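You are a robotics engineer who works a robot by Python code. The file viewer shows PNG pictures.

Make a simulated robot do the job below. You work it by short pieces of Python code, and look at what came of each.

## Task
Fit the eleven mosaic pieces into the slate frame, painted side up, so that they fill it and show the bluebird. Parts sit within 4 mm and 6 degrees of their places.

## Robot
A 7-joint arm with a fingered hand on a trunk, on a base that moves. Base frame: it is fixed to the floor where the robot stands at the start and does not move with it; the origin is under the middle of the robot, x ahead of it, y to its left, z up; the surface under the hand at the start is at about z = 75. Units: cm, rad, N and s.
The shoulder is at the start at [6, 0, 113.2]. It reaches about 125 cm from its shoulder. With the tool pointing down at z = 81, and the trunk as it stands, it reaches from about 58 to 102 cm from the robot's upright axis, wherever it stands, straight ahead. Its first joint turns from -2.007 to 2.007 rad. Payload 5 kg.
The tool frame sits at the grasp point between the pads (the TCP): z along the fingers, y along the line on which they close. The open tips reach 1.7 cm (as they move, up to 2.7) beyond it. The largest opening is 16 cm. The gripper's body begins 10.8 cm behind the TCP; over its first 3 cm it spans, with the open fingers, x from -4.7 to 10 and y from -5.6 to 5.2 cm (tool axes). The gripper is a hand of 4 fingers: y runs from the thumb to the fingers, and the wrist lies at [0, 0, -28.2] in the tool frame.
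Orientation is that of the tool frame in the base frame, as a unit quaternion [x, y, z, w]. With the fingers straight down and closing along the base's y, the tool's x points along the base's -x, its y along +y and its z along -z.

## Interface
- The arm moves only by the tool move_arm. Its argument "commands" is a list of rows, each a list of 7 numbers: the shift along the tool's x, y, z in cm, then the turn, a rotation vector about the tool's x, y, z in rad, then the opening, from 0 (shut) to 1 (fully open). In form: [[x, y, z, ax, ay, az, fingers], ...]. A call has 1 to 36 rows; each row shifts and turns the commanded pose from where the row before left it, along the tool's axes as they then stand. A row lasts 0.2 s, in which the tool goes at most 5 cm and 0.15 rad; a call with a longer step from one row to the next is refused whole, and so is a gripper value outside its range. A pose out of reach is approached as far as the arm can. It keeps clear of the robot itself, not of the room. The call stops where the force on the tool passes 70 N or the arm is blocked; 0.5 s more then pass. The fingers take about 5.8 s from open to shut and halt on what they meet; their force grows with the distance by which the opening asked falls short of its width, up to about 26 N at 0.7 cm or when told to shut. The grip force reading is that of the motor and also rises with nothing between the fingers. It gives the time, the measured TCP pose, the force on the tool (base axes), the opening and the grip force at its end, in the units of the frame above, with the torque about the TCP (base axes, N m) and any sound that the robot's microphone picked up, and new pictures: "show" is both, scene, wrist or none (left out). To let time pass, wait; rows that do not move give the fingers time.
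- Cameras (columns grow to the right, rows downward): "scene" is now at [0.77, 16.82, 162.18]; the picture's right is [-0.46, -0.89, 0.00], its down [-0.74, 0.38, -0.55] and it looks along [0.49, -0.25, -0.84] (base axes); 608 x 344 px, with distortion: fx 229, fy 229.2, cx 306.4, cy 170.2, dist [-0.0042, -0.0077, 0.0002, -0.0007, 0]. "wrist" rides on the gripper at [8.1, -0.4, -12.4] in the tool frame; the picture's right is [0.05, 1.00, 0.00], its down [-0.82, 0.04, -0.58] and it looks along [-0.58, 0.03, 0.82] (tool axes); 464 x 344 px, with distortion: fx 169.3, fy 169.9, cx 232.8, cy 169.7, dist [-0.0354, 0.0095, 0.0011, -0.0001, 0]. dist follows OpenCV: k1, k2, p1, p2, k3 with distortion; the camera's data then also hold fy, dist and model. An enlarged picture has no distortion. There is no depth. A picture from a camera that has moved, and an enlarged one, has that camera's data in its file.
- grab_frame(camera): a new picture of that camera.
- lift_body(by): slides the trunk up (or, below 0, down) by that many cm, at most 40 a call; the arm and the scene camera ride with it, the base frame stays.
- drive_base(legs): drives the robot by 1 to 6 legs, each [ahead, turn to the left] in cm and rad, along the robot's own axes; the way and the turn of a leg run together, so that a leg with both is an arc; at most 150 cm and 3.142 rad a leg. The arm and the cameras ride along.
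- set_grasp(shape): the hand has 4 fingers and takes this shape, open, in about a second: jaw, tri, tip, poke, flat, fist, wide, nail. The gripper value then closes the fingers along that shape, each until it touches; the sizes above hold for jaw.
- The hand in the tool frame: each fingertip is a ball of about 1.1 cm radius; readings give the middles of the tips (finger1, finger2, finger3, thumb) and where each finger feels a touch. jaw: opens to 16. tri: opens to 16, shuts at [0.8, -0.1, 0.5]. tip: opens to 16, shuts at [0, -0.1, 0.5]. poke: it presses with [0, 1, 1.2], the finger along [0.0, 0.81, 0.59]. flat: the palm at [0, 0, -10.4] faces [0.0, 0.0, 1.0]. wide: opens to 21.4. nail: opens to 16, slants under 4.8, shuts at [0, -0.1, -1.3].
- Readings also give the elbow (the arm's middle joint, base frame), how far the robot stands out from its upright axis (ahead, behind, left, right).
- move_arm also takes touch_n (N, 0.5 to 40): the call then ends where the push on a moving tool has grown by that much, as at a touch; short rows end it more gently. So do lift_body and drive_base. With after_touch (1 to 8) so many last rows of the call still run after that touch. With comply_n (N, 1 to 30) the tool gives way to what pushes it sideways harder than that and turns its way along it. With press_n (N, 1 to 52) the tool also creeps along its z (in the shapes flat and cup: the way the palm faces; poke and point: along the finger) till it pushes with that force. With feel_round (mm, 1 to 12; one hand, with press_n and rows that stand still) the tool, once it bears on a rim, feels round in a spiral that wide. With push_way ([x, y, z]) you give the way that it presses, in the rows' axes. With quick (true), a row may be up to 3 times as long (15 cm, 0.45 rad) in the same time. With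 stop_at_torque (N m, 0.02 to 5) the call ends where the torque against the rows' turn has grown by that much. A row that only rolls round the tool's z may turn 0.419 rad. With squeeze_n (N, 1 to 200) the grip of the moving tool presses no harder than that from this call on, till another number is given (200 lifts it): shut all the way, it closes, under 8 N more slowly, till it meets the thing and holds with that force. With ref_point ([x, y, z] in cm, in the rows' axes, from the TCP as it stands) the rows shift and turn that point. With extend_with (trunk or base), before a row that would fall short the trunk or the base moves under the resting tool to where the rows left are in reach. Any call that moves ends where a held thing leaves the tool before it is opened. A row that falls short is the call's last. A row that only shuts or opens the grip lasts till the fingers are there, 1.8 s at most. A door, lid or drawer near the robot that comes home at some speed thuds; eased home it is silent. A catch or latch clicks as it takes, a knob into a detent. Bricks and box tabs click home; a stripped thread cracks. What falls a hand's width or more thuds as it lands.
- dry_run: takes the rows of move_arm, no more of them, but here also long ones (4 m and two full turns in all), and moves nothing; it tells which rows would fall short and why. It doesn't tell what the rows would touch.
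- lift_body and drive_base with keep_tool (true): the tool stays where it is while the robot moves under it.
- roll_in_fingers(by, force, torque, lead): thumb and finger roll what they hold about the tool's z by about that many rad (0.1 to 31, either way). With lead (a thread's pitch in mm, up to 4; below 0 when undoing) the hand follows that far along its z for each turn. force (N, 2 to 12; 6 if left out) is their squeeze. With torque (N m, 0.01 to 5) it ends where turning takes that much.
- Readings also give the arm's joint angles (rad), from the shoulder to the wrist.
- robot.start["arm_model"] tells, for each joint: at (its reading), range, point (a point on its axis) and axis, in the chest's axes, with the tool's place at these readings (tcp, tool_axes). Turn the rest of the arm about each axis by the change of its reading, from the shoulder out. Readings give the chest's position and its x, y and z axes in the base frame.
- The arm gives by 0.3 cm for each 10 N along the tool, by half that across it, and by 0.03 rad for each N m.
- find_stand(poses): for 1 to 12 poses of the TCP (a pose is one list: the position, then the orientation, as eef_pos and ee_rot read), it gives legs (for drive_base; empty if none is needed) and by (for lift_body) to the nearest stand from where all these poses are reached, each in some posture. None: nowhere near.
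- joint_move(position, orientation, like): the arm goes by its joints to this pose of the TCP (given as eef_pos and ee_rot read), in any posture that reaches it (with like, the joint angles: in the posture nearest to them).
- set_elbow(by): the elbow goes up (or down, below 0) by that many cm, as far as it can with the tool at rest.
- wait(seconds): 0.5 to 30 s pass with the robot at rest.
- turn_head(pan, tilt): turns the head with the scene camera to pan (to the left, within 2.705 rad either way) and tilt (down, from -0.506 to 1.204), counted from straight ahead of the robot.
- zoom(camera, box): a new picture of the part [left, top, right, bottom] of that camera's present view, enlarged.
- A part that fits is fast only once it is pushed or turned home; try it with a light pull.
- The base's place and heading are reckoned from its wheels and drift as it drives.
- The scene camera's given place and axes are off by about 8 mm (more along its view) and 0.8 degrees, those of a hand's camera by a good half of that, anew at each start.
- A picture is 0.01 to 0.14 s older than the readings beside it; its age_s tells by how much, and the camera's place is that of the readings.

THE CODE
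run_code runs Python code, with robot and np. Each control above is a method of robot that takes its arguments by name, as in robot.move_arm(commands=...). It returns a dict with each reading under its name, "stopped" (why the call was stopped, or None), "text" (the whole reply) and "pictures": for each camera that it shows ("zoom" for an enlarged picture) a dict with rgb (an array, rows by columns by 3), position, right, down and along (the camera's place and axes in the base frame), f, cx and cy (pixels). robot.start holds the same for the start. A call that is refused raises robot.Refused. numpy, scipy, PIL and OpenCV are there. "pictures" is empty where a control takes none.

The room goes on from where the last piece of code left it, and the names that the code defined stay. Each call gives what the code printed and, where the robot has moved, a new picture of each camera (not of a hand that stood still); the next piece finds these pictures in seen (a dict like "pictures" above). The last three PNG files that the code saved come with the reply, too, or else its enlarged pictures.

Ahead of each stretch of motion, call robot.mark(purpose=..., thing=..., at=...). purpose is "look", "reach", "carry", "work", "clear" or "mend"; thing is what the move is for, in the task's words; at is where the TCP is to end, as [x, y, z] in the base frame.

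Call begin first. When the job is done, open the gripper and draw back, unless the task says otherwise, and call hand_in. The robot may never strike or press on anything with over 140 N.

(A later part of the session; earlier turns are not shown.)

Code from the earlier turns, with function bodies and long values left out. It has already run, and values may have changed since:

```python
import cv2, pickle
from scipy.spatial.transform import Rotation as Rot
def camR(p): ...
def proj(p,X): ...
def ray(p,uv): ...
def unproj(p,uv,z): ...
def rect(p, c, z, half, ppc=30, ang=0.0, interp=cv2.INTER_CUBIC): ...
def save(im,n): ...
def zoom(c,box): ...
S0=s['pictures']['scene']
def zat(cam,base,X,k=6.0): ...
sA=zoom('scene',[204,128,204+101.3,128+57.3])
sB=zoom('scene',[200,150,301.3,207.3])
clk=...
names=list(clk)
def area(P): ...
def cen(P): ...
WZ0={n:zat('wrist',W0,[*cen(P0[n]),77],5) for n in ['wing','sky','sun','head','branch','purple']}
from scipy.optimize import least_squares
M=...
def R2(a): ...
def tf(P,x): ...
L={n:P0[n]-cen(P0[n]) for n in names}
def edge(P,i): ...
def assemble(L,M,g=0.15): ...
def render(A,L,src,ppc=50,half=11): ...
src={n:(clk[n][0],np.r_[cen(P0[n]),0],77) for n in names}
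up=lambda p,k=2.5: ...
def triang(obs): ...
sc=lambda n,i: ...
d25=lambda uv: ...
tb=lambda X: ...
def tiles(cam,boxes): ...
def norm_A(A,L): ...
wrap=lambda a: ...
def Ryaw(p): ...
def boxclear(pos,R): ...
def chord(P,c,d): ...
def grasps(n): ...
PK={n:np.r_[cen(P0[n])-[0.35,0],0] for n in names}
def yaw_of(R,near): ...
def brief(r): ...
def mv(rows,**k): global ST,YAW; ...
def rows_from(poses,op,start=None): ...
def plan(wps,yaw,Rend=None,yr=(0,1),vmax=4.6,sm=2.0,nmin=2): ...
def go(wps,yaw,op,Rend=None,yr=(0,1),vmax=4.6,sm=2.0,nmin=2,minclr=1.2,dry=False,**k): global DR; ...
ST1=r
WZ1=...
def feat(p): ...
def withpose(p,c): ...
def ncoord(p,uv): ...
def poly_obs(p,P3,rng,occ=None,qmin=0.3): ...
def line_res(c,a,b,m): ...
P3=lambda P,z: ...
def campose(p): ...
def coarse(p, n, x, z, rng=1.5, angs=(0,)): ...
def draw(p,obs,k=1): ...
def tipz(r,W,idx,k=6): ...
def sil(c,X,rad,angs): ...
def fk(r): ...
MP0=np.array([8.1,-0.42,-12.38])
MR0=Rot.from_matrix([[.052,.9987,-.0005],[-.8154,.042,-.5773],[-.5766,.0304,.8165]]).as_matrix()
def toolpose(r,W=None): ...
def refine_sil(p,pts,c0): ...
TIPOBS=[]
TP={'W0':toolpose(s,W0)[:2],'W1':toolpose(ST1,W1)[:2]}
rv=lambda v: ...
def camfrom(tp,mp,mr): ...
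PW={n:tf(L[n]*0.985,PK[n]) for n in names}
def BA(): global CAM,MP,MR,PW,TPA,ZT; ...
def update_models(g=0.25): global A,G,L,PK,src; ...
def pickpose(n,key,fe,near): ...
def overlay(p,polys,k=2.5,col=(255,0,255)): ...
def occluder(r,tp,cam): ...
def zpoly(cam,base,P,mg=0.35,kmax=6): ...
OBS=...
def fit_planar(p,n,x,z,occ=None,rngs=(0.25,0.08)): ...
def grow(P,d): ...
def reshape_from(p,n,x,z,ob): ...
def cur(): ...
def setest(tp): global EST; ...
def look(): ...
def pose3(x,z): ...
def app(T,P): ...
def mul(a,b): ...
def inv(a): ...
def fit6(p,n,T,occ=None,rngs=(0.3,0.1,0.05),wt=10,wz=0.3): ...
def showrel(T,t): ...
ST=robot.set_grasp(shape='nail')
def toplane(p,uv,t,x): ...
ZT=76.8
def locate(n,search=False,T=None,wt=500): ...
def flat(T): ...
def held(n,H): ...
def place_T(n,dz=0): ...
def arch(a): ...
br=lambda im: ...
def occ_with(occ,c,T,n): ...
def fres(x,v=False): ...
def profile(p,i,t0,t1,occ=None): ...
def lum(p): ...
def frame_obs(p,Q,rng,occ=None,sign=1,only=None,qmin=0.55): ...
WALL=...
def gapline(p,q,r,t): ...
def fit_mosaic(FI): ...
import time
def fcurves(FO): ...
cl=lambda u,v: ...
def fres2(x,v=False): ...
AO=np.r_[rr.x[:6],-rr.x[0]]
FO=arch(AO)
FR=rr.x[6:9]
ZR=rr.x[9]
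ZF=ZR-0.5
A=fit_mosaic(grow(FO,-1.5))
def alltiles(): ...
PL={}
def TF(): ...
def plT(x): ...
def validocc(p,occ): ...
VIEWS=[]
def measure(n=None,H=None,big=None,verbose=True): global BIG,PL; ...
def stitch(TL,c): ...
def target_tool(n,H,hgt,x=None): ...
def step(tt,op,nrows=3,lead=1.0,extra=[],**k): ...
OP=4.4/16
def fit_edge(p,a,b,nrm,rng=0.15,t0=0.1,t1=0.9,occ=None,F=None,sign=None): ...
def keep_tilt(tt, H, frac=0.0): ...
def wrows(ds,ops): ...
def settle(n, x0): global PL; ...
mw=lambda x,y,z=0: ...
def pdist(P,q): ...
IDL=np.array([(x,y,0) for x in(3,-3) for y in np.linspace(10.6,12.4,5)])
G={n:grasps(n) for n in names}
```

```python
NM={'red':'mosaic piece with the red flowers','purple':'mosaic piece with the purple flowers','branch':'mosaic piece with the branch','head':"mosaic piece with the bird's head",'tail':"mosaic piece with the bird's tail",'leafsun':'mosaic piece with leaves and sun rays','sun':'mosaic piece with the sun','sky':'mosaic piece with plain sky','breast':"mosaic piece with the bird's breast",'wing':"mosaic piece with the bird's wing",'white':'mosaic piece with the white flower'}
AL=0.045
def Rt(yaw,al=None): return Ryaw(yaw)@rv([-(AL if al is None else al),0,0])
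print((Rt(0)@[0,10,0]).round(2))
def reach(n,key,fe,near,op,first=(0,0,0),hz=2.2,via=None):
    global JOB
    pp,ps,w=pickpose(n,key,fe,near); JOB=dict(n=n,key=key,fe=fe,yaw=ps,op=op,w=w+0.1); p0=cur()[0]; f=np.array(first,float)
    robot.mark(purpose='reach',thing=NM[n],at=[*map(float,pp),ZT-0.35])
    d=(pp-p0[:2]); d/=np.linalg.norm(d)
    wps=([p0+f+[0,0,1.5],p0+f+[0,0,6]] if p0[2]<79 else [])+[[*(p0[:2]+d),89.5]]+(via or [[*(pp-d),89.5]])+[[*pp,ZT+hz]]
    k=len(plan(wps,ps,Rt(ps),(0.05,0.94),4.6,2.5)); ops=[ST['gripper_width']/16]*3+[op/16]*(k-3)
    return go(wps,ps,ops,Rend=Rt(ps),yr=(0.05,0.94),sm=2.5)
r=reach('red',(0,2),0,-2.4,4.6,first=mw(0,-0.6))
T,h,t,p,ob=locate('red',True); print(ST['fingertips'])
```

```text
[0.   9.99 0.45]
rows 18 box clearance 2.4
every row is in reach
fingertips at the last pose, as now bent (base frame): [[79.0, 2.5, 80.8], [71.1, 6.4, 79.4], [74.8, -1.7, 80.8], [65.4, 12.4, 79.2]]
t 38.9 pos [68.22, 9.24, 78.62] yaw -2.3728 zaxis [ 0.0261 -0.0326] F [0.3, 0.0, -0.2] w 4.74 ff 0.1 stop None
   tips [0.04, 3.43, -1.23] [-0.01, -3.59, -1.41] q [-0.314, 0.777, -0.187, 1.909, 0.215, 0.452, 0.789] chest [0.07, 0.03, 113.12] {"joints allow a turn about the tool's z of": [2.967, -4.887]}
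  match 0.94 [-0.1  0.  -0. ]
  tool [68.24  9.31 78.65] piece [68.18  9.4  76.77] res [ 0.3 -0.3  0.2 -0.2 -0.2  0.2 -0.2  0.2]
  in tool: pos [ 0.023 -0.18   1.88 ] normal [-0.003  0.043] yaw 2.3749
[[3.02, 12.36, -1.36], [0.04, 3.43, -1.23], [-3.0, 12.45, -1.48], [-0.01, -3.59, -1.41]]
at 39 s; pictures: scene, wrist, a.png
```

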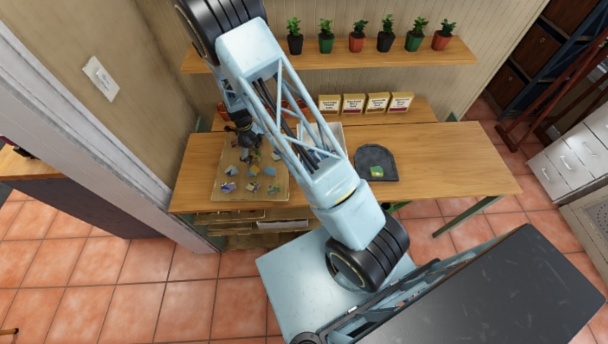

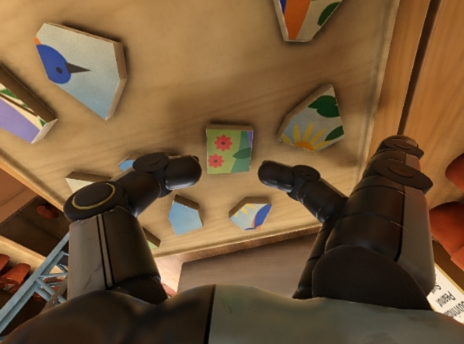

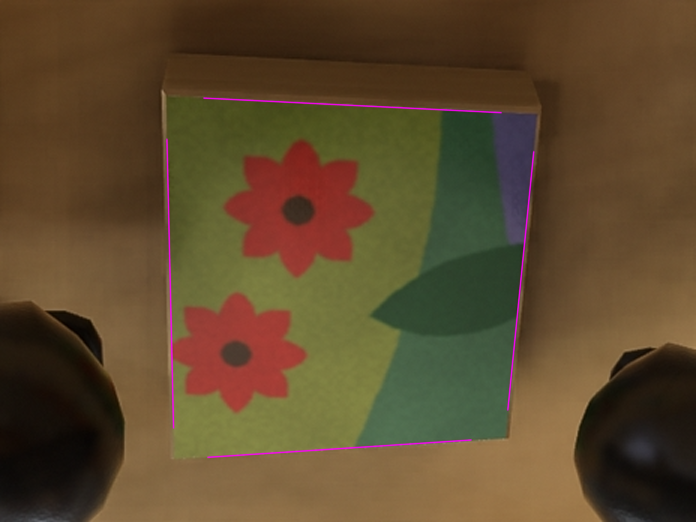

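```python
GONE={'white'}
IMGS=[('S',sA,[n for n in names if clk[n][0] is sA],None),('S',sB,['tail','branch','purple'],None)]+[('W0',p_,[n],None) for n,p_ in WZ0.items()]+[('W1',p_,[n],ST1) for n,p_ in WZ1.items() if n!='leafsun']
OBS=[o for o in OBS if o[0]=='W2' and o[1] in('red','leafsun')]
for k,p_,ns,r_ in IMGS:
    oc=occluder(r_,TPA[k],CAM[k]) if r_ else None
    for n in ns: OBS+=[(k,n,m) for m in poly_obs(withpose(p_,CAM[k]),P3(PW[n],ZT-0.035),0.12,oc,0.4)]
def tray_view(k):
    B,t,c,occ=look(); big=stitch(alltiles(),c); TP[k]=t; ns=[n for n in names if n not in GONE]; x=np.zeros(6)
    tp=lambda x:(t[0]+x[:3],rv(x[3:6])@t[1])
    for rg in (0.35,0.1):
        c=camfrom(tp(x),MP,MR); p=withpose(big,c); oc=validocc(p,occluder(ST,tp(x),c))
        ob=[(k,n,m) for n in ns if np.linalg.norm(cen(PW[n])-c[0][:2])<22 for m in poly_obs(p,P3(PW[n],ZB),rg,oc,0.4)]
        f=lambda x:np.concatenate([line_res(camfrom(tp(x),MP,MR),*edge(P3(PW[n],ZB),m['i']),m) for _,n,m in ob]+[x[:3]/0.3,x[3:]/0.005])
        x=least_squares(f,x,loss='soft_l1',x_scale='jac').x
    c=camfrom(tp(x),MP,MR)
    print(x.round(3),{n:np.concatenate([line_res(c,*edge(P3(PW[n],ZB),m['i']),m) for _,nn,m in ob if nn==n]).round(1) for n in set(o[1] for o in ob)})
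    save(draw(p,[o[2] for o in ob])[20:1090,100:2300],'a.png'); return ob
ZB=76.765; ob=tray_view('W4'); OBS+=ob; ZT=ZB; BA(); ZB=ZT
f5=withpose(zoom('scene',[330,135,431.3,192.3]),CAM['S']); save(br(overlay(f5,[app(TF(),FO),app(plT(PL['white']),L['white'])])),'b.png')
```

```text
[ 0.078  0.109  0.07   0.004 -0.008 -0.001] {'sun': array([-0.4, -0.4, -2. , -1.9]), 'breast': array([-0.2, -1.3,  2.8,  1.5,  0.5,  0.6]), 'head': array([ 0.5,  1.8, -9.3, -7.9, -6.1, -4.9,  1.6,  2.6, 13.9, 15.9, -3.3,
       -0.1]), 'leafsun': array([-1.1,  0.3, -0.3, -0. , -0.3, -0.2, -0.8, -0.2, -0.1,  0.6]), 'wing': array([-0.3, -0.6, -1.4, -0.7,  1.8, -0.1]), 'sky': array([-0.5, -0.6]), 'branch': array([-1.2, -1.2, -1.2, -1. ]), 'tail': array([ 4.8,  5.2,  0. , -0.1, -0.4, -1. ]), 'red': array([ 1.3,  0.5,  0.5,  0.3, -1.8, -2.2, -0.6, -0. ])}
px rms 0.6829610433792762 0.21670989424904874 tips [ 0.04  0.03  0.    0.02 -0.04 -0.04  0.01  0.01  0.   -0.    0.   -0.04
 -0.03]
mount [ 0.1133  0.2614 -0.1738 -0.0052  0.0031  0.0047] scene [-0.6331  0.5606  0.8592  0.005   0.      0.0028] ZT 76.77608649054736 sd [0.0396 0.0305 0.0689 0.0009 0.0014 0.0019 0.1827 0.2553 0.2476 0.0019
 0.0023 0.002  0.0802]
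[[ 0.0055  0.0116  0.0163 -0.0007  0.0008  0.0004]
 [-0.0222 -0.0287 -0.0677 -0.0015 -0.0019 -0.0003]
 [ 0.0198 -0.0091  0.003   0.     -0.0008 -0.0003]
 [ 0.0046  0.0254  0.0437 -0.0007 -0.0029  0.0002]]
at 39 s; pictures: b.png
```

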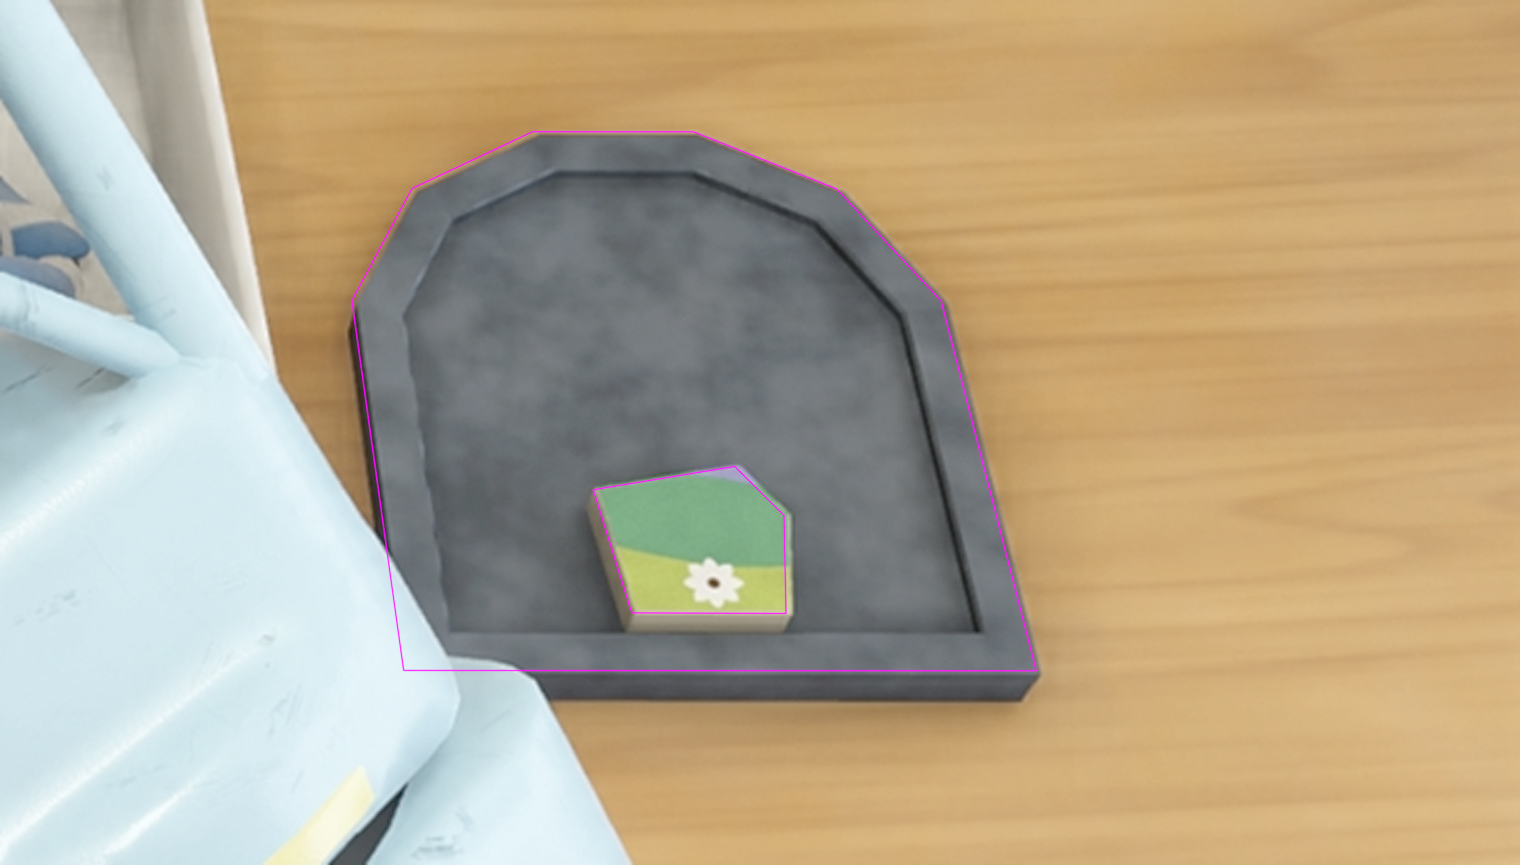

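```python
# global fit: stations, piece instances, shapes, frame
L={n:(PW[n]-cen(PW[n]) if n!='white' else L['white']) for n in names}
INST={(n,0):['tray',np.r_[cen(PW[n]),0.]] for n in names}
GO=[]  # (station, instance or frame-curve index, m)
for k,n,m in OBS:
    if (k,n)!=('W4','head'): GO.append((k,(n,0),m))
INST[('head',1)]=['tray',INST[('head',0)][1].copy()]
B,t,c,occ=look(); ph=zpoly('wrist',withpose(B,CAM['W4']),P3(PW['head'],ZT),0.6)
x,ob_,e=fit_planar(ph,'head',INST[('head',0)][1],ZT,None,(0.4,0.15,0.06)); print(x-INST[('head',0)][1],e.round(1)); INST[('head',1)][1]=x
GO+=[('W4',('head',1),m) for m in ob_]; EP={n:0 for n in names}; EP['head']=1
GO+=[('S',0,m) for m in frame_obs(f5,app(TF(),FO),0.3,only=(0,1,2,6,7))]
def add_view(V,key):
    TP[key]=V['t']; GO.extend((key,k,m) for k,m in V['fo'])
    for n in set(k for k,_ in V['po']):
        I=INST[(n,EP[n])]
        if I[0]=='tray' or np.abs((I[1]-V['PL'][n])*[1,1,3]).max()>0.06: EP[n]+=1; INST[(n,EP[n])]=['frame',V['PL'][n].copy()]
        GO.extend((key,(n,EP[n]),m) for k,m in V['po'] if k==n)
add_view(VIEWS[0],'F0'); add_view(VIEWS[-3],'F1'); add_view(VIEWS[-2],'F2'); add_view(VIEWS[-1],'F3')
GO+=[('S',('white',EP['white']),m) for m in poly_obs(f5,app(plT(PL['white']),L['white']),0.25)]
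from scipy.sparse import lil_matrix
DST={}; XG=np.r_[MP-MP0,Rot.from_matrix(MR@MR0.T).as_rotvec(),CAM['S'][0]-S0['position'],Rot.from_matrix(CAM['S'][1]@campose(S0)[1].T).as_rotvec()]; TOP=0.7; BIAS=np.zeros(2)
def GBA(v=True):
    global MP,MR,ZT,ZR,ZF,FR,AO,FO,XG,TOP,BIAS,CAM,TPA,RES
    ks=list(TP); ins=list(INST); nv=np.cumsum([0]+[len(L[n]) for n in names]); b0=26; b1=b0+6*len(ks); b2=b1+3*len(ins)
    x0=np.r_[XG,ZT,ZR,FR,AO[:6],TOP,BIAS,np.concatenate([DST.get(k,np.zeros(6)) for k in ks]),np.concatenate([INST[i][1] for i in ins]),np.vstack([L[n] for n in names]).ravel()]
    off=np.cumsum([32]+[len(L[i[0]]) for i in ins]); io={i:off[j] for j,i in enumerate(ins)}
    ia=np.array([(8*o+m['i']) if isinstance(o,int) else io[o]+m['i'] for _,o,m in GO]); ib=np.array([(8*o+(m['i']+1)%8) if isinstance(o,int) else io[o]+(m['i']+1)%len(L[o[0]]) for _,o,m in GO])
    ic=np.array([len(ks) if k=='S' else ks.index(k) for k,_,_ in GO]); N=np.array([m['n'] for _,_,m in GO]); ff=np.array([m['f'] for _,_,m in GO])
    w=np.array([min(1,np.sqrt(m['ln']/80))*(0.6 if o in(1,2) else 1) for _,o,m in GO]); bi=np.array([[0,0] if isinstance(o,int) else ([1,0] if m.get('cw',2)>1.3 else [0,1]) for _,o,m in GO])
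    tp0=np.array([TP[k][0] for k in ks]); tR0=np.array([TP[k][1] for k in ks]); c0=campose(S0)
    def cams(x):
        d=x[b0:b1].reshape(-1,6); tp=tp0+d[:,:3]; tR=rv(d[:,3:])@tR0; mp=MP0+x[:3]; mr=rv(x[3:6])@MR0
        return np.vstack([tp+tR@mp,c0[0]+x[6:9]]),np.concatenate([mr@tR.transpose(0,2,1),[rv(x[9:12])@c0[1]]]),tp,tR,mp,mr
    def res(x,raw=False):
        cp,cR=cams(x)[:2]; Vv=x[b2:].reshape(-1,2); Ls={n:Vv[nv[j]:nv[j+1]] for j,n in enumerate(names)}; T=pose3(x[14:17],x[13])
        pts=[app(T,q) for q in fcurves(arch(np.r_[x[17:23],-x[17]]))]
        for j,i in enumerate(ins):
            P=tf(Ls[i[0]],x[b1+3*j:b1+3*j+3]); pts.append(P3(P,x[12]) if INST[i][0]=='tray' else app(T,P3(P,x[23])))
        pts=np.vstack(pts); nn=np.einsum('nij,nj->ni',cR[ic],np.cross(pts[ia]-cp[ic],pts[ib]-cp[ic])); nn/=np.hypot(nn[:,0],nn[:,1])[:,None]
        e=np.einsum('nkj,nj->nk',N,nn)*ff[:,None]-(bi@x[24:26])[:,None]
        if raw: return e
        e=(e*w[:,None]).ravel()/0.3; e=np.sign(e)*np.sqrt(2*np.log1p(e*e/2))
        d=x[b0:b1].reshape(-1,6)
        return np.concatenate([e,x[:3]/0.35,x[3:6]/0.008,x[6:9]/0.8,x[9:12]/0.014,[(x[23]-0.7)/0.1],x[24:26]/1,(d/[.06,.06,.06,.0012,.0012,.0012]).ravel(),(x-x0)[b1:b2]/2,(x-x0)[b2:]/0.3,tipres(x)])
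    def tipres(x):
        mp=MP0+x[:3]; mr=rv(x[3:6])@MR0; o=[]
        for X,rad,nc in TIPOBS:
            d=nc@mr; d/=np.linalg.norm(d,axis=1)[:,None]; o.append(np.linalg.norm(np.cross(d,X-mp),axis=1)-rad)
        return np.concatenate(o)/0.08
    r=least_squares(res,x0,x_scale='jac',max_nfev=20); x=r.x; sd=np.sqrt(np.diag(np.linalg.inv(r.jac.T@r.jac))); RES=res(x,True)
    cp,cR,tp,tR,MP,MR=cams(x); CAM={k:(cp[j],cR[j]) for j,k in enumerate(ks+['S'])}; TPA={k:(tp[j],tR[j]) for j,k in enumerate(ks)}
    XG=x[:12]; ZT=x[12]; ZR=x[13]; ZF=ZR-0.5; FR=x[14:17]; AO=np.r_[x[17:23],-x[17]]; FO=arch(AO); TOP=x[23]; BIAS=x[24:26]
    for j,k in enumerate(ks): DST[k]=x[b0+6*j:b0+6*j+6]
    for j,i in enumerate(ins): INST[i][1]=x[b1+3*j:b1+3*j+3]
    Vv=x[b2:].reshape(-1,2)
    for j,n in enumerate(names):
        L[n]=Vv[nv[j]:nv[j+1]]; I=INST[(n,EP[n])]
        if I[0]=='tray': PK[n]=I[1].copy(); PW[n]=tf(L[n],I[1])
        elif n in PL: PL[n]=I[1].copy()
        src[n]=(withpose(clk[n][0],CAM['S']),INST[(n,0)][1].copy(),ZT)
    print('px median %.2f'%np.median(abs(RES)),'mount',x[:6].round(4),'ZT %.3f ZR %.3f'%(ZT,ZR),'FR',FR.round(3),'AO',AO.round(3),'TOP %.3f+-%.3f'%(TOP,sd[23]),'bias',BIAS.round(2),sd[24:26].round(2))
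    if v: print({k:DST[k].round(4).tolist() for k in ks})
t0=time.time(); GBA(); print(time.time()-t0); A=fit_mosaic(grow(FO,-1.5)); print(PL['white']-A['white'])
print([(k,o,m['i'],RES[j].round(1).tolist()) for j,(k,o,m) in enumerate(GO) if abs(RES[j]).max()>1.3])
```

```text
[-0.02290433 -0.00943923 -0.00537189] [ 0.1 -0.2 -0.5 -0.2 -1.6 -0.8  0.5  0.5 -0.3 -1.3]
px median 0.12 mount [ 0.147   0.2573 -0.1636 -0.0031  0.0026  0.0045] ZT 76.820 ZR 76.705 FR [ 40.386 -38.793  -0.477] AO [ 10.15    2.6     7.77    6.903   3.388   9.273 -10.15 ] TOP 0.804+-0.027 bias [0.07 0.22] [0.18 0.08]
{'W0': [-0.0132, 0.0333, -0.0064, 0.0002, 0.0008, 0.0003], 'W1': [-0.0211, -0.012, -0.0407, -0.0012, -0.0013, -0.0], 'W2': [0.0382, -0.0232, -0.0065, 0.0002, 0.0004, -0.0002], 'W4': [-0.0104, 0.0218, 0.0225, 0.0004, -0.0006, -0.0004], 'F0': [-0.0224, -0.0243, -0.0167, 0.0005, 0.0006, 0.0002], 'F1': [-0.0131, 0.0483, -0.0078, -0.0005, 0.0007, -0.0005], 'F2': [0.0138, -0.0364, 0.0303, 0.0002, -0.0003, 0.0001], 'F3': [0.0315, -0.0106, 0.0204, -0.0005, 0.0, 0.0006]}
2.8222603797912598
paint gap, wall gap [0.133 0.127] res [ 0.01 -0.02  0.01  0.01  0.01 -0.01 -0.01  0.01  0.01  0.01 -0.    0.01
 -0.   -0.03 -0.    0.03  0.02 -0.    0.01 -0.04  0.    0.02 -0.01 -0.
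 -0.01 -0.01  0.    0.01 -0.02 -0.01  0.03  0.01 -0.06 -0.01 -0.01 -0.01
  0.   -0.01  0.04 -0.01  0.    0.02  0.03 -0.08  0.   -0.   -0.04  0.01
  0.03 -0.03  0.01  0.01  0.    0.02 -0.01 -0.01 -0.01 -0.   -0.    0.01
  0.03 -0.   -0.   -0.01  0.    0.   -0.02  0.   -0.03 -0.02  0.01  0.01]
[-0.03394932 -0.01954888  0.0001207 ]
[('S', ('leafsun', 0), 3, [0.2, -1.5]), ('S', ('sun', 0), 1, [2.7, -1.1]), ('S', ('tail', 0), 5, [-0.1, 3.3]), ('S', ('purple', 0), 0, [2.2, -1.2]), ('W0', ('branch', 0), 1, [1.9, 0.1]), ('W0', ('tail', 0), 2, [0.2, 1.4]), ('W1', ('wing', 0), 5, [-1.9, -0.9]), ('W1', ('head', 0), 0, [-2.2, -2.9]), ('W1', ('tail', 0), 3, [-1.9, -0.0]), ('W4', ('tail', 0), 2, [-4.3, -0.1]), ('S', ('white', 2), 2, [-1.8, 2.9]), ('S', ('white', 2), 3, [4.6, -1.5])]
at 39 s; pictures: 272_zoom.png
```

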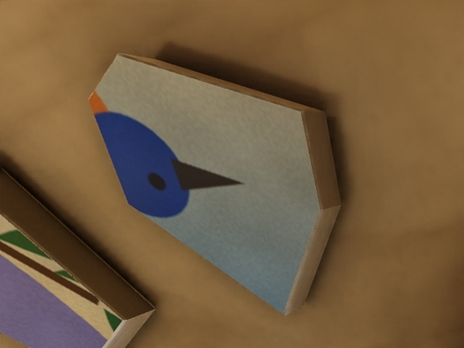

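```python
import inspect
def plT(x): return mul(TF(),pose3(x,TOP))
def target_tool(n,H,hgt,x=None): return mul(mul(TF(),pose3(A[n] if x is None else x,TOP+hgt)),inv(H))
def pinch(h,zt=-0.35,sq=4,short=1.5):
    global OP
    n=JOB['n']; g=G[n][JOB['key']]; gc=app(h,g['c'][None])[0]; d=gc-[0,0,zt]; dd=h[1]@[np.cos(g['an']),np.sin(g['an']),0]; az=-np.arctan(dd[0]/dd[1]); print('  d',d.round(2),'turn %.3f'%az)
    o=JOB['op']/16; OP=(JOB['w']-short)/16
    mv([[*(d*f),0,0,az*f[0],o] for f in np.array([[.6,.6,.45],[.4,.4,.35],[0,0,.2]])]+[[0,0,0,0,0,0,o]]+[[0,0,0,0,0,0,OP]]*3,squeeze_n=sq)
    out=held(n,mul(inv((d,rv([0,0,az]))),h)); print(ST['fingertips']); return out
G['red']=grasps('red'); T,h,t,p,ob=locate('red')
T,h,t,p,ob=pinch(h)
```

```text
match 0.94 [0.05 0.05 0.  ]
  tool [68.24  9.31 78.65] piece [68.21  9.43 76.8 ] res [ 0.2 -0.3  0.   0.1 -0.2  0.1  0.   0.1]
  in tool: pos [ 0.062 -0.182  1.852] normal [-0.003  0.043] yaw 2.3742
  d [ 0.06 -0.14  2.2 ] turn -0.000
t 41.3 pos [68.29, 9.43, 76.56] yaw -2.3746 zaxis [ 0.0279 -0.0319] F [0.5, 0.2, 0.6] w 3.45 ff 3.8 stop None
   tips [0.03, 2.88, -1.18] [0.05, -3.07, -1.42] q [-0.307, 0.813, -0.176, 1.901, 0.223, 0.422, 0.785] chest [0.08, 0.03, 113.12] {'mean force': [-0.05, -0.17, 0.23], 'touch': [None, [-0.6, 2.24, -0.12], None, [-0.5, -2.14, -0.21]], "joints allow a turn about the tool's z of": [2.967, -4.887]}
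  match 0.88 [-0.    0.05  0.  ]
  tool [68.31  9.5  76.6 ] piece [68.22  9.51 76.87] res [ 0.2 -0.2  0.2 -0.2  0.  -0.  -0.2  0.2]
  in tool: pos [-0.059 -0.062 -0.269] normal [-0.004  0.04 ] yaw 2.3801
[[2.99, 11.45, -0.63], [0.03, 2.88, -1.18], [-3.06, 10.74, -0.21], [0.05, -3.07, -1.42]]
at 41 s; pictures: scene, wrist, a.png
```

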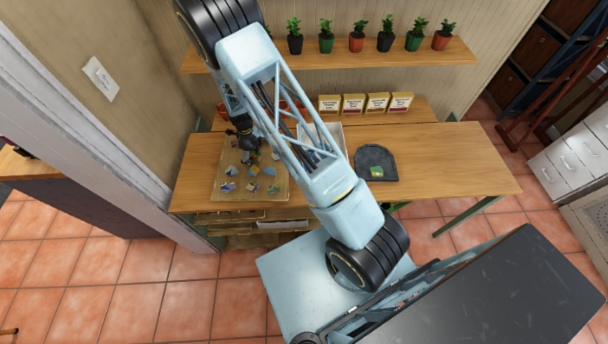

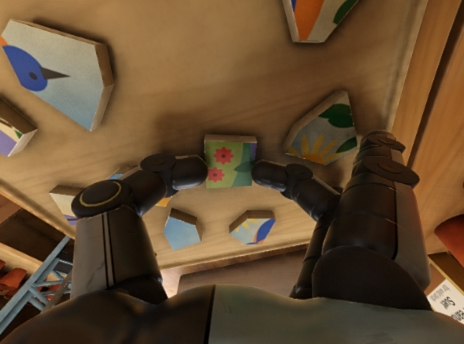

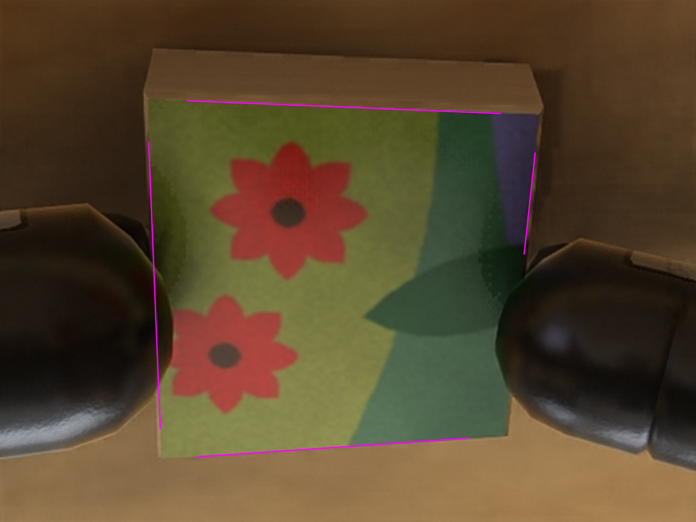

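```python
r=mv([[0,0,0.15,0,0,0,OP],[0,0,0.15,0,0,0,OP]])
T,h,t,p,ob=held('red',(h[0]-[0,0,0.25],h[1])); print(ST['fingertips'])
```

```text
t 42.0 pos [68.29, 9.4, 76.41] yaw -2.3728 zaxis [ 0.028  -0.0318] F [0.8, 0.4, 2.2] w 3.48 ff 4.0 stop None
   tips [0.03, 2.88, -1.18] [0.05, -3.07, -1.42] q [-0.304, 0.817, -0.175, 1.899, 0.223, 0.419, 0.782] chest [0.07, 0.04, 113.12] {'touch': [None, [-0.58, 2.19, -0.27], None, [-0.43, -2.21, -0.32]], "joints allow a turn about the tool's z of": [2.967, -4.887]}
  match 0.88 [0.1 0.1 0. ]
  tool [68.4   9.43 76.39] piece [68.33  9.46 76.86] res [ 0.5 -0.7  0.   0.  -0.2  0.1  0.   0. ]
  in tool: pos [-0.033 -0.047 -0.472] normal [-0.003  0.046] yaw 2.3739
[[2.99, 11.45, -0.63], [0.03, 2.88, -1.18], [-3.03, 10.69, -0.18], [0.05, -3.07, -1.42]]
at 42 s; pictures: scene, wrist, a.png
```

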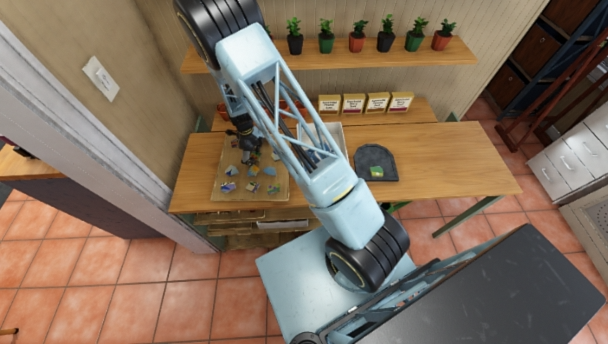

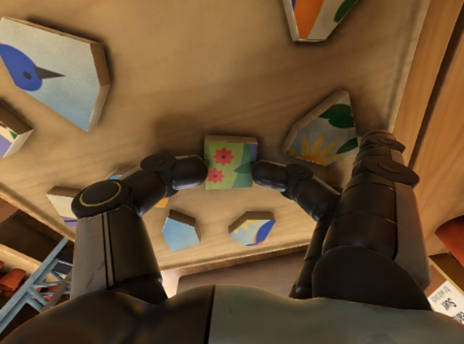

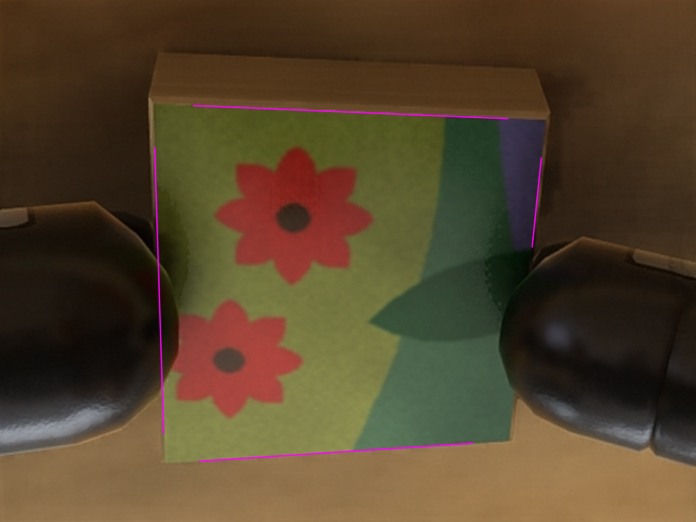

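```python
def mark_carry(n): robot.mark(purpose='carry',thing=NM[n],at=[*map(float,tf(A[n][:2],FR)),float(ZR+TOP-0.4)])
mark_carry('red')
r=mv(wrows([[0,0,0.4],[0,0,0.8],[0,0,0.8]],[OP*16]*3))
T,h,t,p,ob=held('red',h); print(ST['fingertips'])
```

```text
t 43.0 pos [68.41, 9.37, 78.34] yaw -2.3746 zaxis [ 0.0279 -0.0319] F [-0.6, -0.6, -0.4] w 3.48 ff 3.9 stop None
   tips [0.03, 2.88, -1.18] [0.05, -3.07, -1.42] q [-0.311, 0.785, -0.185, 1.906, 0.218, 0.443, 0.787] chest [0.08, 0.03, 113.11] {'touch': [None, [-0.48, 2.23, -0.21], None, [-0.6, -2.19, -0.15]], "joints allow a turn about the tool's z of": [2.967, -4.887]}
  match 0.91 [0.2  0.25 0.04]
  tool [68.44  9.36 78.27] piece [68.4   9.4  78.35] res [ 0.5 -0.5 -0.2  0.2  0.  -0. ]
  in tool: pos [-0.006 -0.055 -0.08 ] normal [0.305 0.072] yaw 2.3332
[[2.99, 11.45, -0.63], [0.03, 2.88, -1.18], [-2.91, 10.63, -0.06], [0.05, -3.07, -1.42]]
at 43 s; pictures: scene, wrist, a.png
```

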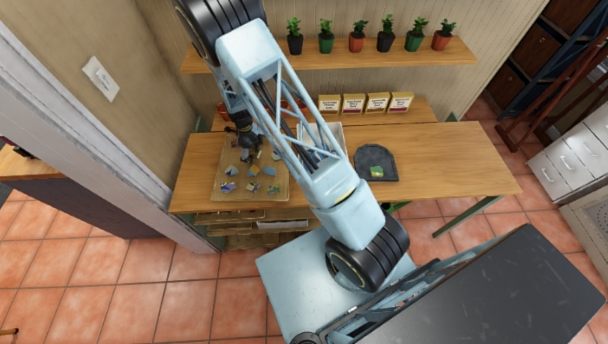

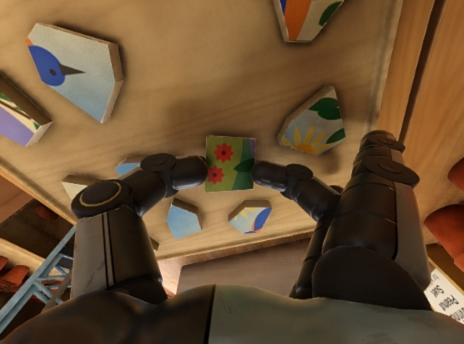

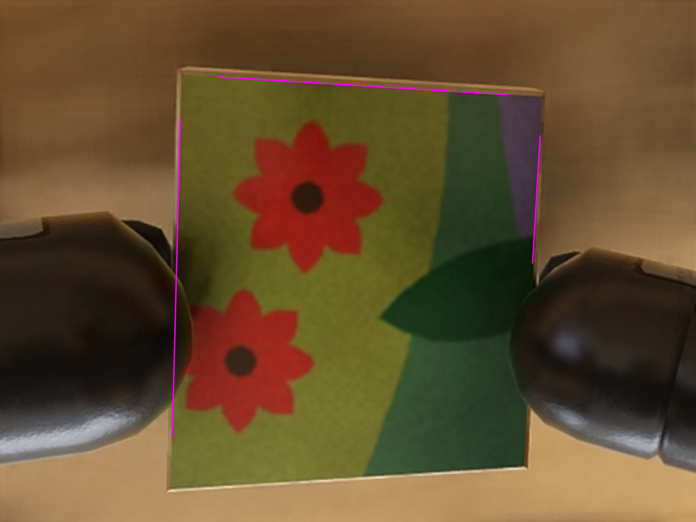

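```python
robot.mark(purpose='mend',thing=NM['red'],at=[68.3,9.4,77.4])
r=mv(wrows([[0,0,-0.8],[0,0,-0.6],[0,0,-0.4],[0,0,0],[0,0,0],[0,0,0.8],[0,0,1.4],[0,0,1.2]],[OP*16]*4+[4.7]*4))
ST=robot.set_grasp(shape='tip'); brief(ST)
T,h,t,p,ob=locate('red',True); PK['red']=flat(T)
```

```text
t 45.9 pos [68.3, 9.55, 79.99] yaw -2.3746 zaxis [ 0.0279 -0.0319] F [0.2, 0.2, 0.3] w 4.76 ff 0.1 stop None
   tips [0.02, 3.37, -1.16] [0.01, -3.6, -1.35] q [-0.319, 0.759, -0.194, 1.909, 0.215, 0.469, 0.791] chest [0.1, 0.04, 113.11] {"joints allow a turn about the tool's z of": [2.967, -4.887]}
t 46.8 pos [68.3, 9.53, 79.99] yaw -2.3746 zaxis [ 0.0279 -0.0319] F [-0.5, 0.0, 0.8] w 15.93 ff 0.1 stop None
   tips [0.09, 8.79, 0.64] [-0.05, -8.78, 0.57] q [-0.319, 0.761, -0.195, 1.908, 0.215, 0.469, 0.791] chest [0.08, 0.03, 113.12] {}
  match 0.95 [ 0.05 -0.   -0.  ]
  tool [68.41  9.48 79.87] piece [68.27  9.41 76.89] res [ 0.  -0.2  0.   0.1 -0.1 -0.   0.   0.1]
  in tool: pos [-0.14  -0.18   2.975] normal [-0.002  0.043] yaw 2.3780
at 47 s; pictures: scene, wrist, a.png
```

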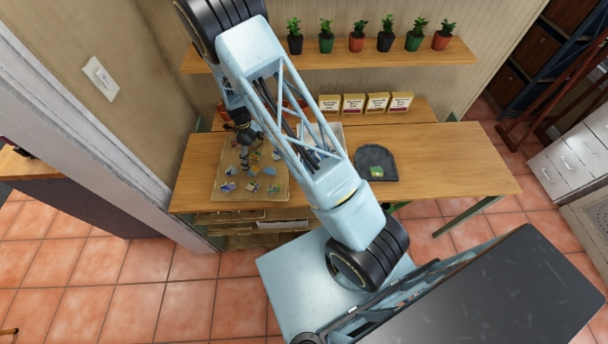

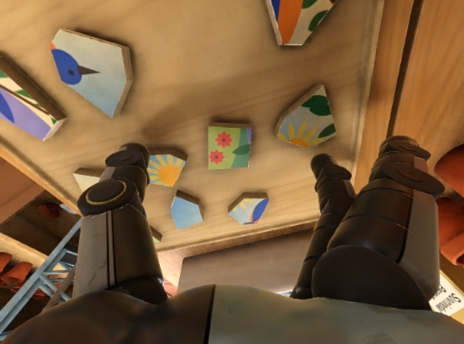

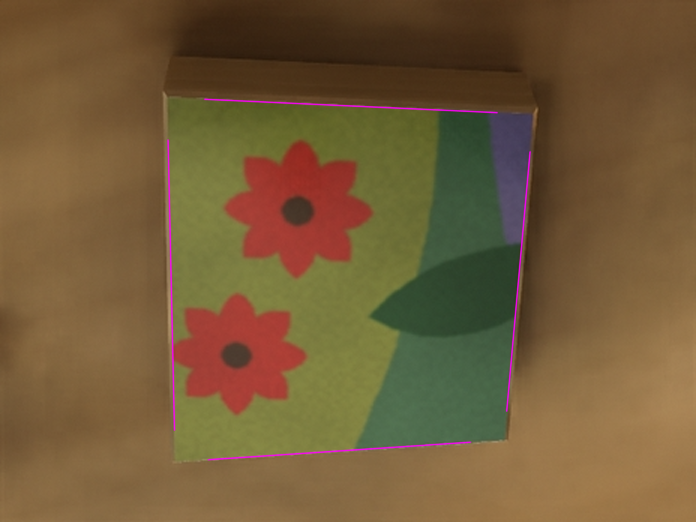

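```python
AL=0.02
def pinch(h,zt=0.58,sq=4,short=1.0,pre=[]):
    global OP
    n=JOB['n']; g=G[n][JOB['key']]; gc=app(h,g['c'][None])[0]; dd=h[1]@[np.cos(g['an']),np.sin(g['an']),0]; az=-np.arctan(dd[0]/dd[1])
    ax=h[1][1,2]-AL; ax=ax if abs(ax)>0.01 else 0; w=np.array([ax,0,az]); d=gc-rv(w)@[0,-0.05,zt]; print('  d',d.round(2),'turn',w.round(3))
    o=JOB['op']/16; OP=(JOB['w']-short)/16
    ps=[(d*[a,a,b],rv(w*a)) for a,b in((.7,.45),(1,.8),(1,1))]
    mv(pre+rows_from(ps,o,(np.zeros(3),np.eye(3)))+[[0,0,0,0,0,0,o]]+[[0,0,0,0,0,0,OP]]*3,squeeze_n=sq)
    out=held(n,mul(inv((d,rv(w))),h)); print(ST['fingertips']); return out
JOB['op']=5.6
robot.mark(purpose='reach',thing=NM['red'],at=[68.3,9.4,77.4])
T,h,t,p,ob=pinch(h,pre=[[0,0,0,0,0,0,11/16],[0,0,0,0,0,0,7/16],[0,0,0,0,0,0,5.6/16]])
```

```text
d [-0.14 -0.08  2.4 ] turn [ 0.023  0.    -0.004]
t 52.3 pos [68.18, 9.31, 77.53] yaw -2.3772 zaxis [ 0.0123 -0.0145] F [-0.1, 0.3, -0.1] w 4.0 ff 3.7 stop None
   tips [-0.01, 2.93, 0.63] [-0.1, -3.31, 0.43] q [-0.284, 0.798, -0.164, 1.897, 0.23, 0.452, 0.764] chest [0.08, 0.03, 113.12] {'mean force': [-0.19, 0.14, 0.76], 'touch': [None, [0.01, 2.17, 0.7], None, [-0.06, -2.5, 0.99]], "joints allow a turn about the tool's z of": [2.967, -4.887]}
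  match 0.90 [0.1 0.2 0. ]
  tool [68.26  9.28 77.51] piece [68.32  9.51 76.98] res [-0.1  0.2 -0.1 -0.   0.2 -0.1  0.  -0.1]
  in tool: pos [ 0.2   -0.139  0.525] normal [-0.017  0.026] yaw 2.3724
[[2.97, 11.39, -0.58], [-0.01, 2.93, 0.63], [-3.07, 10.91, -0.31], [-0.1, -3.31, 0.43]]
at 52 s; pictures: scene, wrist, a.png
```

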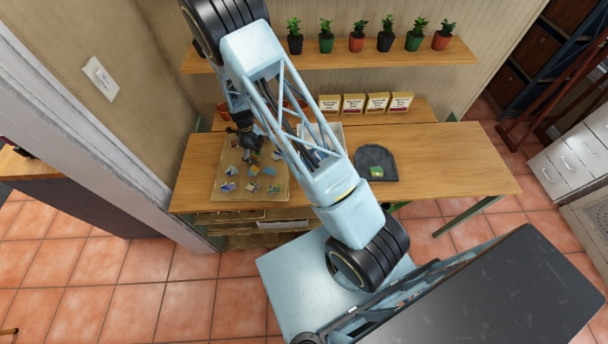

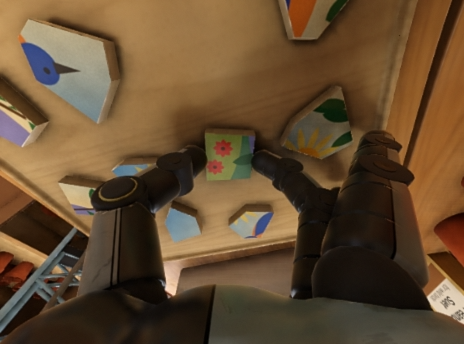

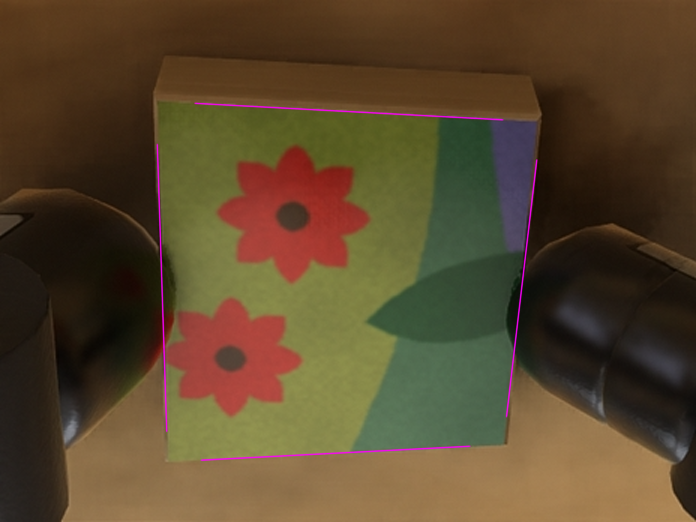

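```python
mark_carry('red')
r=mv(wrows([[0,0,0.4],[0,0,0.8],[0,0,0.8]],[OP*16]*3))
T,h,t,p,ob=held('red',h); print(ST['fingertips'])
```

```text
t 53.4 pos [68.05, 9.2, 79.42] yaw -2.3746 zaxis [ 0.0149 -0.0156] F [0.5, -0.4, -1.2] w 3.97 ff 4.4 stop None
   tips [-0.01, 2.93, 0.63] [-0.1, -3.31, 0.43] q [-0.291, 0.764, -0.175, 1.906, 0.223, 0.478, 0.768] chest [0.09, 0.03, 113.11] {'touch': [None, [0.09, 2.13, 0.73], None, [0.0, -2.18, 0.55]], "joints allow a turn about the tool's z of": [2.967, -4.887]}
  match 0.91 [0.05 0.05 0.  ]
  tool [68.16  9.16 79.47] piece [68.17  9.34 78.82] res [ 0.2 -0.3  0.1 -0.1 -0.2  0.1 -0.1  0.2]
  in tool: pos [ 0.137 -0.131  0.646] normal [0.002 0.023] yaw 2.3760
[[2.97, 11.39, -0.58], [-0.01, 2.93, 0.63], [-2.94, 10.69, -0.08], [-0.1, -3.31, 0.43]]
at 53 s; pictures: scene, wrist, a.png
```

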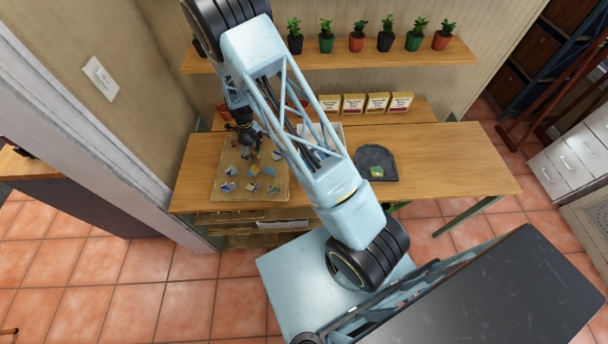

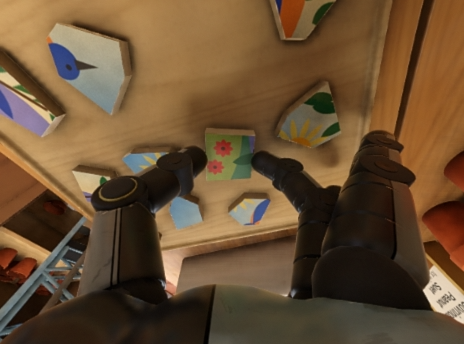

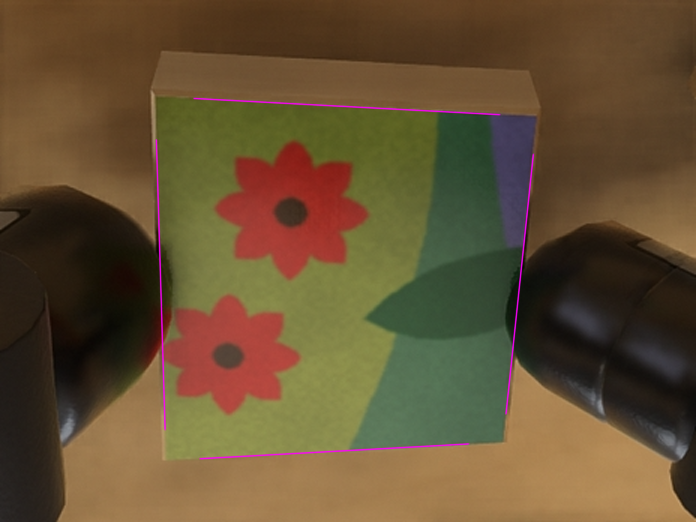

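```python
def measure(n=None,H=None,big=None):
    global PL,BIG
    B,t,c,occ=look(); big=stitch(alltiles(),c) if big is None else withpose(big,c); lum(big); BIG=big
    if n:
        T=mul(t,H); x,q=coarse(big,n,flat(T),T[0][2],0.8,np.arange(-0.12,0.13,0.04))
        if np.abs(x-flat(T)).max()>0.15 and q>0.7: print('  shifted by',(x-flat(T)).round(2)); T=(np.r_[x[:2],T[0][2]],rv([0,0,x[2]-flat(T)[2]])@T[1])
        T,obh,eh=fit6(big,n,T,validocc(big,occ),(0.2,0.08,0.04)); H=mul(inv(t),T)
    C=[app(TF(),q) for q in fcurves(FO)]; ks=list(PL); x=np.zeros(6+3*len(ks))
    tp=lambda x:(t[0]+x[:3],rv(x[3:6])@t[1]); px=lambda x,j:PL[ks[j]]+x[6+3*j:9+3*j]
    for it,rg in enumerate((0.4,0.15,0.06)):
        tt=tp(x); c=camfrom(tt,MP,MR); p=withpose(big,c); o1=validocc(p,occluder(ST,tt,c))
        if n: o1=occ_with(o1,c,mul(tt,H),n)
        o2=o1
        for j,k in enumerate(ks): o2=occ_with(o2,c,plT(px(x,j)),k)
        fo=[(0,m) for m in frame_obs(p,C[0],rg,o2)]
        if it==2:
            for k in (1,2): fo+=[(k,m) for m in frame_obs(p,C[k],0.045,o2,None,qmin=0.45) if abs(m['d']).max()<0.035]
        po=[(j,m) for j,k in enumerate(ks) for m in poly_obs(p,app(plT(px(x,j)),L[k]),min(rg,0.1),o1,0.5)] if it>0 else []
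        def f(x,raw=False):
            c=camfrom(tp(x),MP,MR); P=[app(plT(px(x,j)),L[k]) for j,k in enumerate(ks)]
            e=np.concatenate([line_res(c,*edge(C[k],m['i']),m)*(1 if k==0 else 0.6) for k,m in fo]+[0.7*line_res(c,*edge(P[j],m['i']),m) for j,m in po])
            if raw: return e
            return np.r_[e/0.4,x[:3]/0.12,x[3:6]/0.0015,(x[6:].reshape(-1,3)/[0.015,0.015,0.005]).ravel()]
        rr=least_squares(f,x,loss='soft_l1',x_scale='jac',max_nfev=30); x=rr.x
    tt=tp(x); c=camfrom(tt,MP,MR); p=withpose(big,c); setest(tt); e=f(x,True); sd=np.sqrt(np.diag(np.linalg.inv(rr.jac.T@rr.jac)))
    print('  frame edges',[m['i'] for k,m in fo if k==0],len(fo),'piece edges',len(po),'rms %.2f'%e.std(),'corr',x[:3].round(2),x[3:6].round(4),'sd',sd[:3].round(3))
    new={k:px(x,j) for j,k in enumerate(ks)}
    for j,k in enumerate(ks):
        if np.abs(x[6+3*j:9+3*j]*[1,1,3]).max()>0.02: print('  placed',k,'changed by',x[6+3*j:9+3*j].round(3),'edges',sum(jj==j for jj,_ in po))
    PL=new
    V=dict(t=t,tt=tt,p=p,fo=fo,po=[(ks[j],m) for j,m in po],H=H,n=n,occ=o1,ST=ST,PL=dict(PL)); VIEWS.append(V)
    for old in VIEWS[:-4]: old['p'].pop('_f',None); old['p'].pop('_l',None)
    im=draw(p,[m for _,m in fo]+[m for _,m in po]+(obh if n else [])); save(cv2.resize(br(im[40:1080,350:2050]),None,fx=0.62,fy=0.62,interpolation=cv2.INTER_AREA),'a.png')
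    if n:
        V['obh']=obh; Tm=mul(inv(TF()),mul(tt,H)); V['Tm']=Tm; d=flat(Tm)-A[n]; d[2]=wrap(d[2])
        print('  held edges',len(obh),'rms %.2f'%eh.std(),'in tool',H[0].round(3),H[1][:2,2].round(3)); print('  off place',d.round(3),'bottom above floor %.3f'%(Tm[0][2]-TOP),'tilt',Tm[1][:2,2].round(4))
        print('  gaps',gaps(n,app(Tm,P3(L[n],-1.2))[:,:2]))
    return V
def gaps(n,P,raw=False):
    out={}; FI=grow(FO,-1.45)
    for a,i,b,j in M+[(b,j,a,i) for a,i,b,j in M]:
        if a==n and b in PL: out[b]=gapline(*edge(tf(L[b],PL[b]),j),*edge(P,i))-0.1
    for a,i,j in WALL:
        if a==n: out['wall%d'%j]=-gapline(*edge(FI,j),*edge(P,i))-0.05
    return out if raw else {k:v.round(2).tolist() for k,v in out.items()}
def settle(n,x0,big=None):
    PL.pop(n,None); H=mul(inv(cur()),plT(x0)); V=measure(n,H,big)
    Tm=V['Tm']; ok=abs(Tm[0][2]-TOP)<0.12 and np.abs(Tm[1][:2,2]).max()<0.035
    if ok:
        xw,ob,e=fit_planar(V['p'],n,flat(mul(TF(),Tm)),ZR+TOP,validocc(V['p'],occluder(ST,V['tt'],campose(V['p']))),(0.08,0.04))
        x=flat(mul(inv(TF()),pose3(xw,0))); x[2]=A[n][2]+wrap(x[2]-A[n][2]); PL[n]=x; print('  SEATED',n,'off',(x-A[n]).round(3),'res',e.round(1))
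        V['po']+=[(n,m) for m in ob]; V['PL'][n]=x
    else: print('  NOT SEATED')
    return V
def carry(n,H,near,hgt=2.4,via=None):
    GONE.add(n); tt=target_tool(n,H,hgt); yw=yaw_of(tt[1],near); p0=cur()[0]; pp=tt[0][:2]; d=(pp-p0[:2]); d/=np.linalg.norm(d); print(tt[0].round(2),yw)
    return go([[*p0[:2],max(p0[2]+1,82)]]+(via or [[*(p0[:2]+d),90.5]])+[[*pp,90.5],tt[0]],yw,OP,Rend=tt[1],yr=(0.03,0.92),sm=2.5,minclr=0.8)
r=carry('red',h,-2.04,2.6)
V=measure('red',h)
```

```text
[ 37.1  -31.33  80.76] -2.0408601483083277
rows 17 box clearance 3.5
every row is in reach
fingertips at the last pose, as now bent (base frame): [[48.8, -33.7, 81.7], [39.9, -32.6, 80.4], [45.5, -38.8, 81.2], [34.3, -29.8, 80.4]]
t 57.3 pos [36.98, -31.1, 80.8] yaw -2.0405 zaxis [ 0.0135 -0.0105] F [0.1, 0.1, -0.3] w 3.97 ff 4.1 stop None
   tips [-0.01, 2.93, 0.63] [-0.1, -3.31, 0.43] q [0.731, 0.559, -0.063, 2.382, 0.192, 0.187, -0.504] chest [0.07, 0.01, 113.12] {'touch': [None, [-0.02, 2.13, 0.87], None, [0.02, -2.26, 0.6]], "joints allow a turn about the tool's z of": [4.538, -3.84]}
  frame edges [3] 2 piece edges 4 rms 0.20 corr [ 0.09 -0.06 -0.01] [-0.0004 -0.0004 -0.0013] sd [0.03  0.041 0.047]
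  placed white changed by [0.028 0.    0.002] edges 4
  held edges 4 rms 0.03 in tool [ 0.16  -0.136  0.606] [-0.004  0.016]
  off place [0.049 0.165 0.003] bottom above floor 2.679 tilt [-0.0016 -0.0007]
  gaps {'white': [0.23, 0.2], 'wall3': [0.17, 0.17], 'wall4': [-0.03, -0.03]}
at 57 s; pictures: scene, wrist, a.png
```

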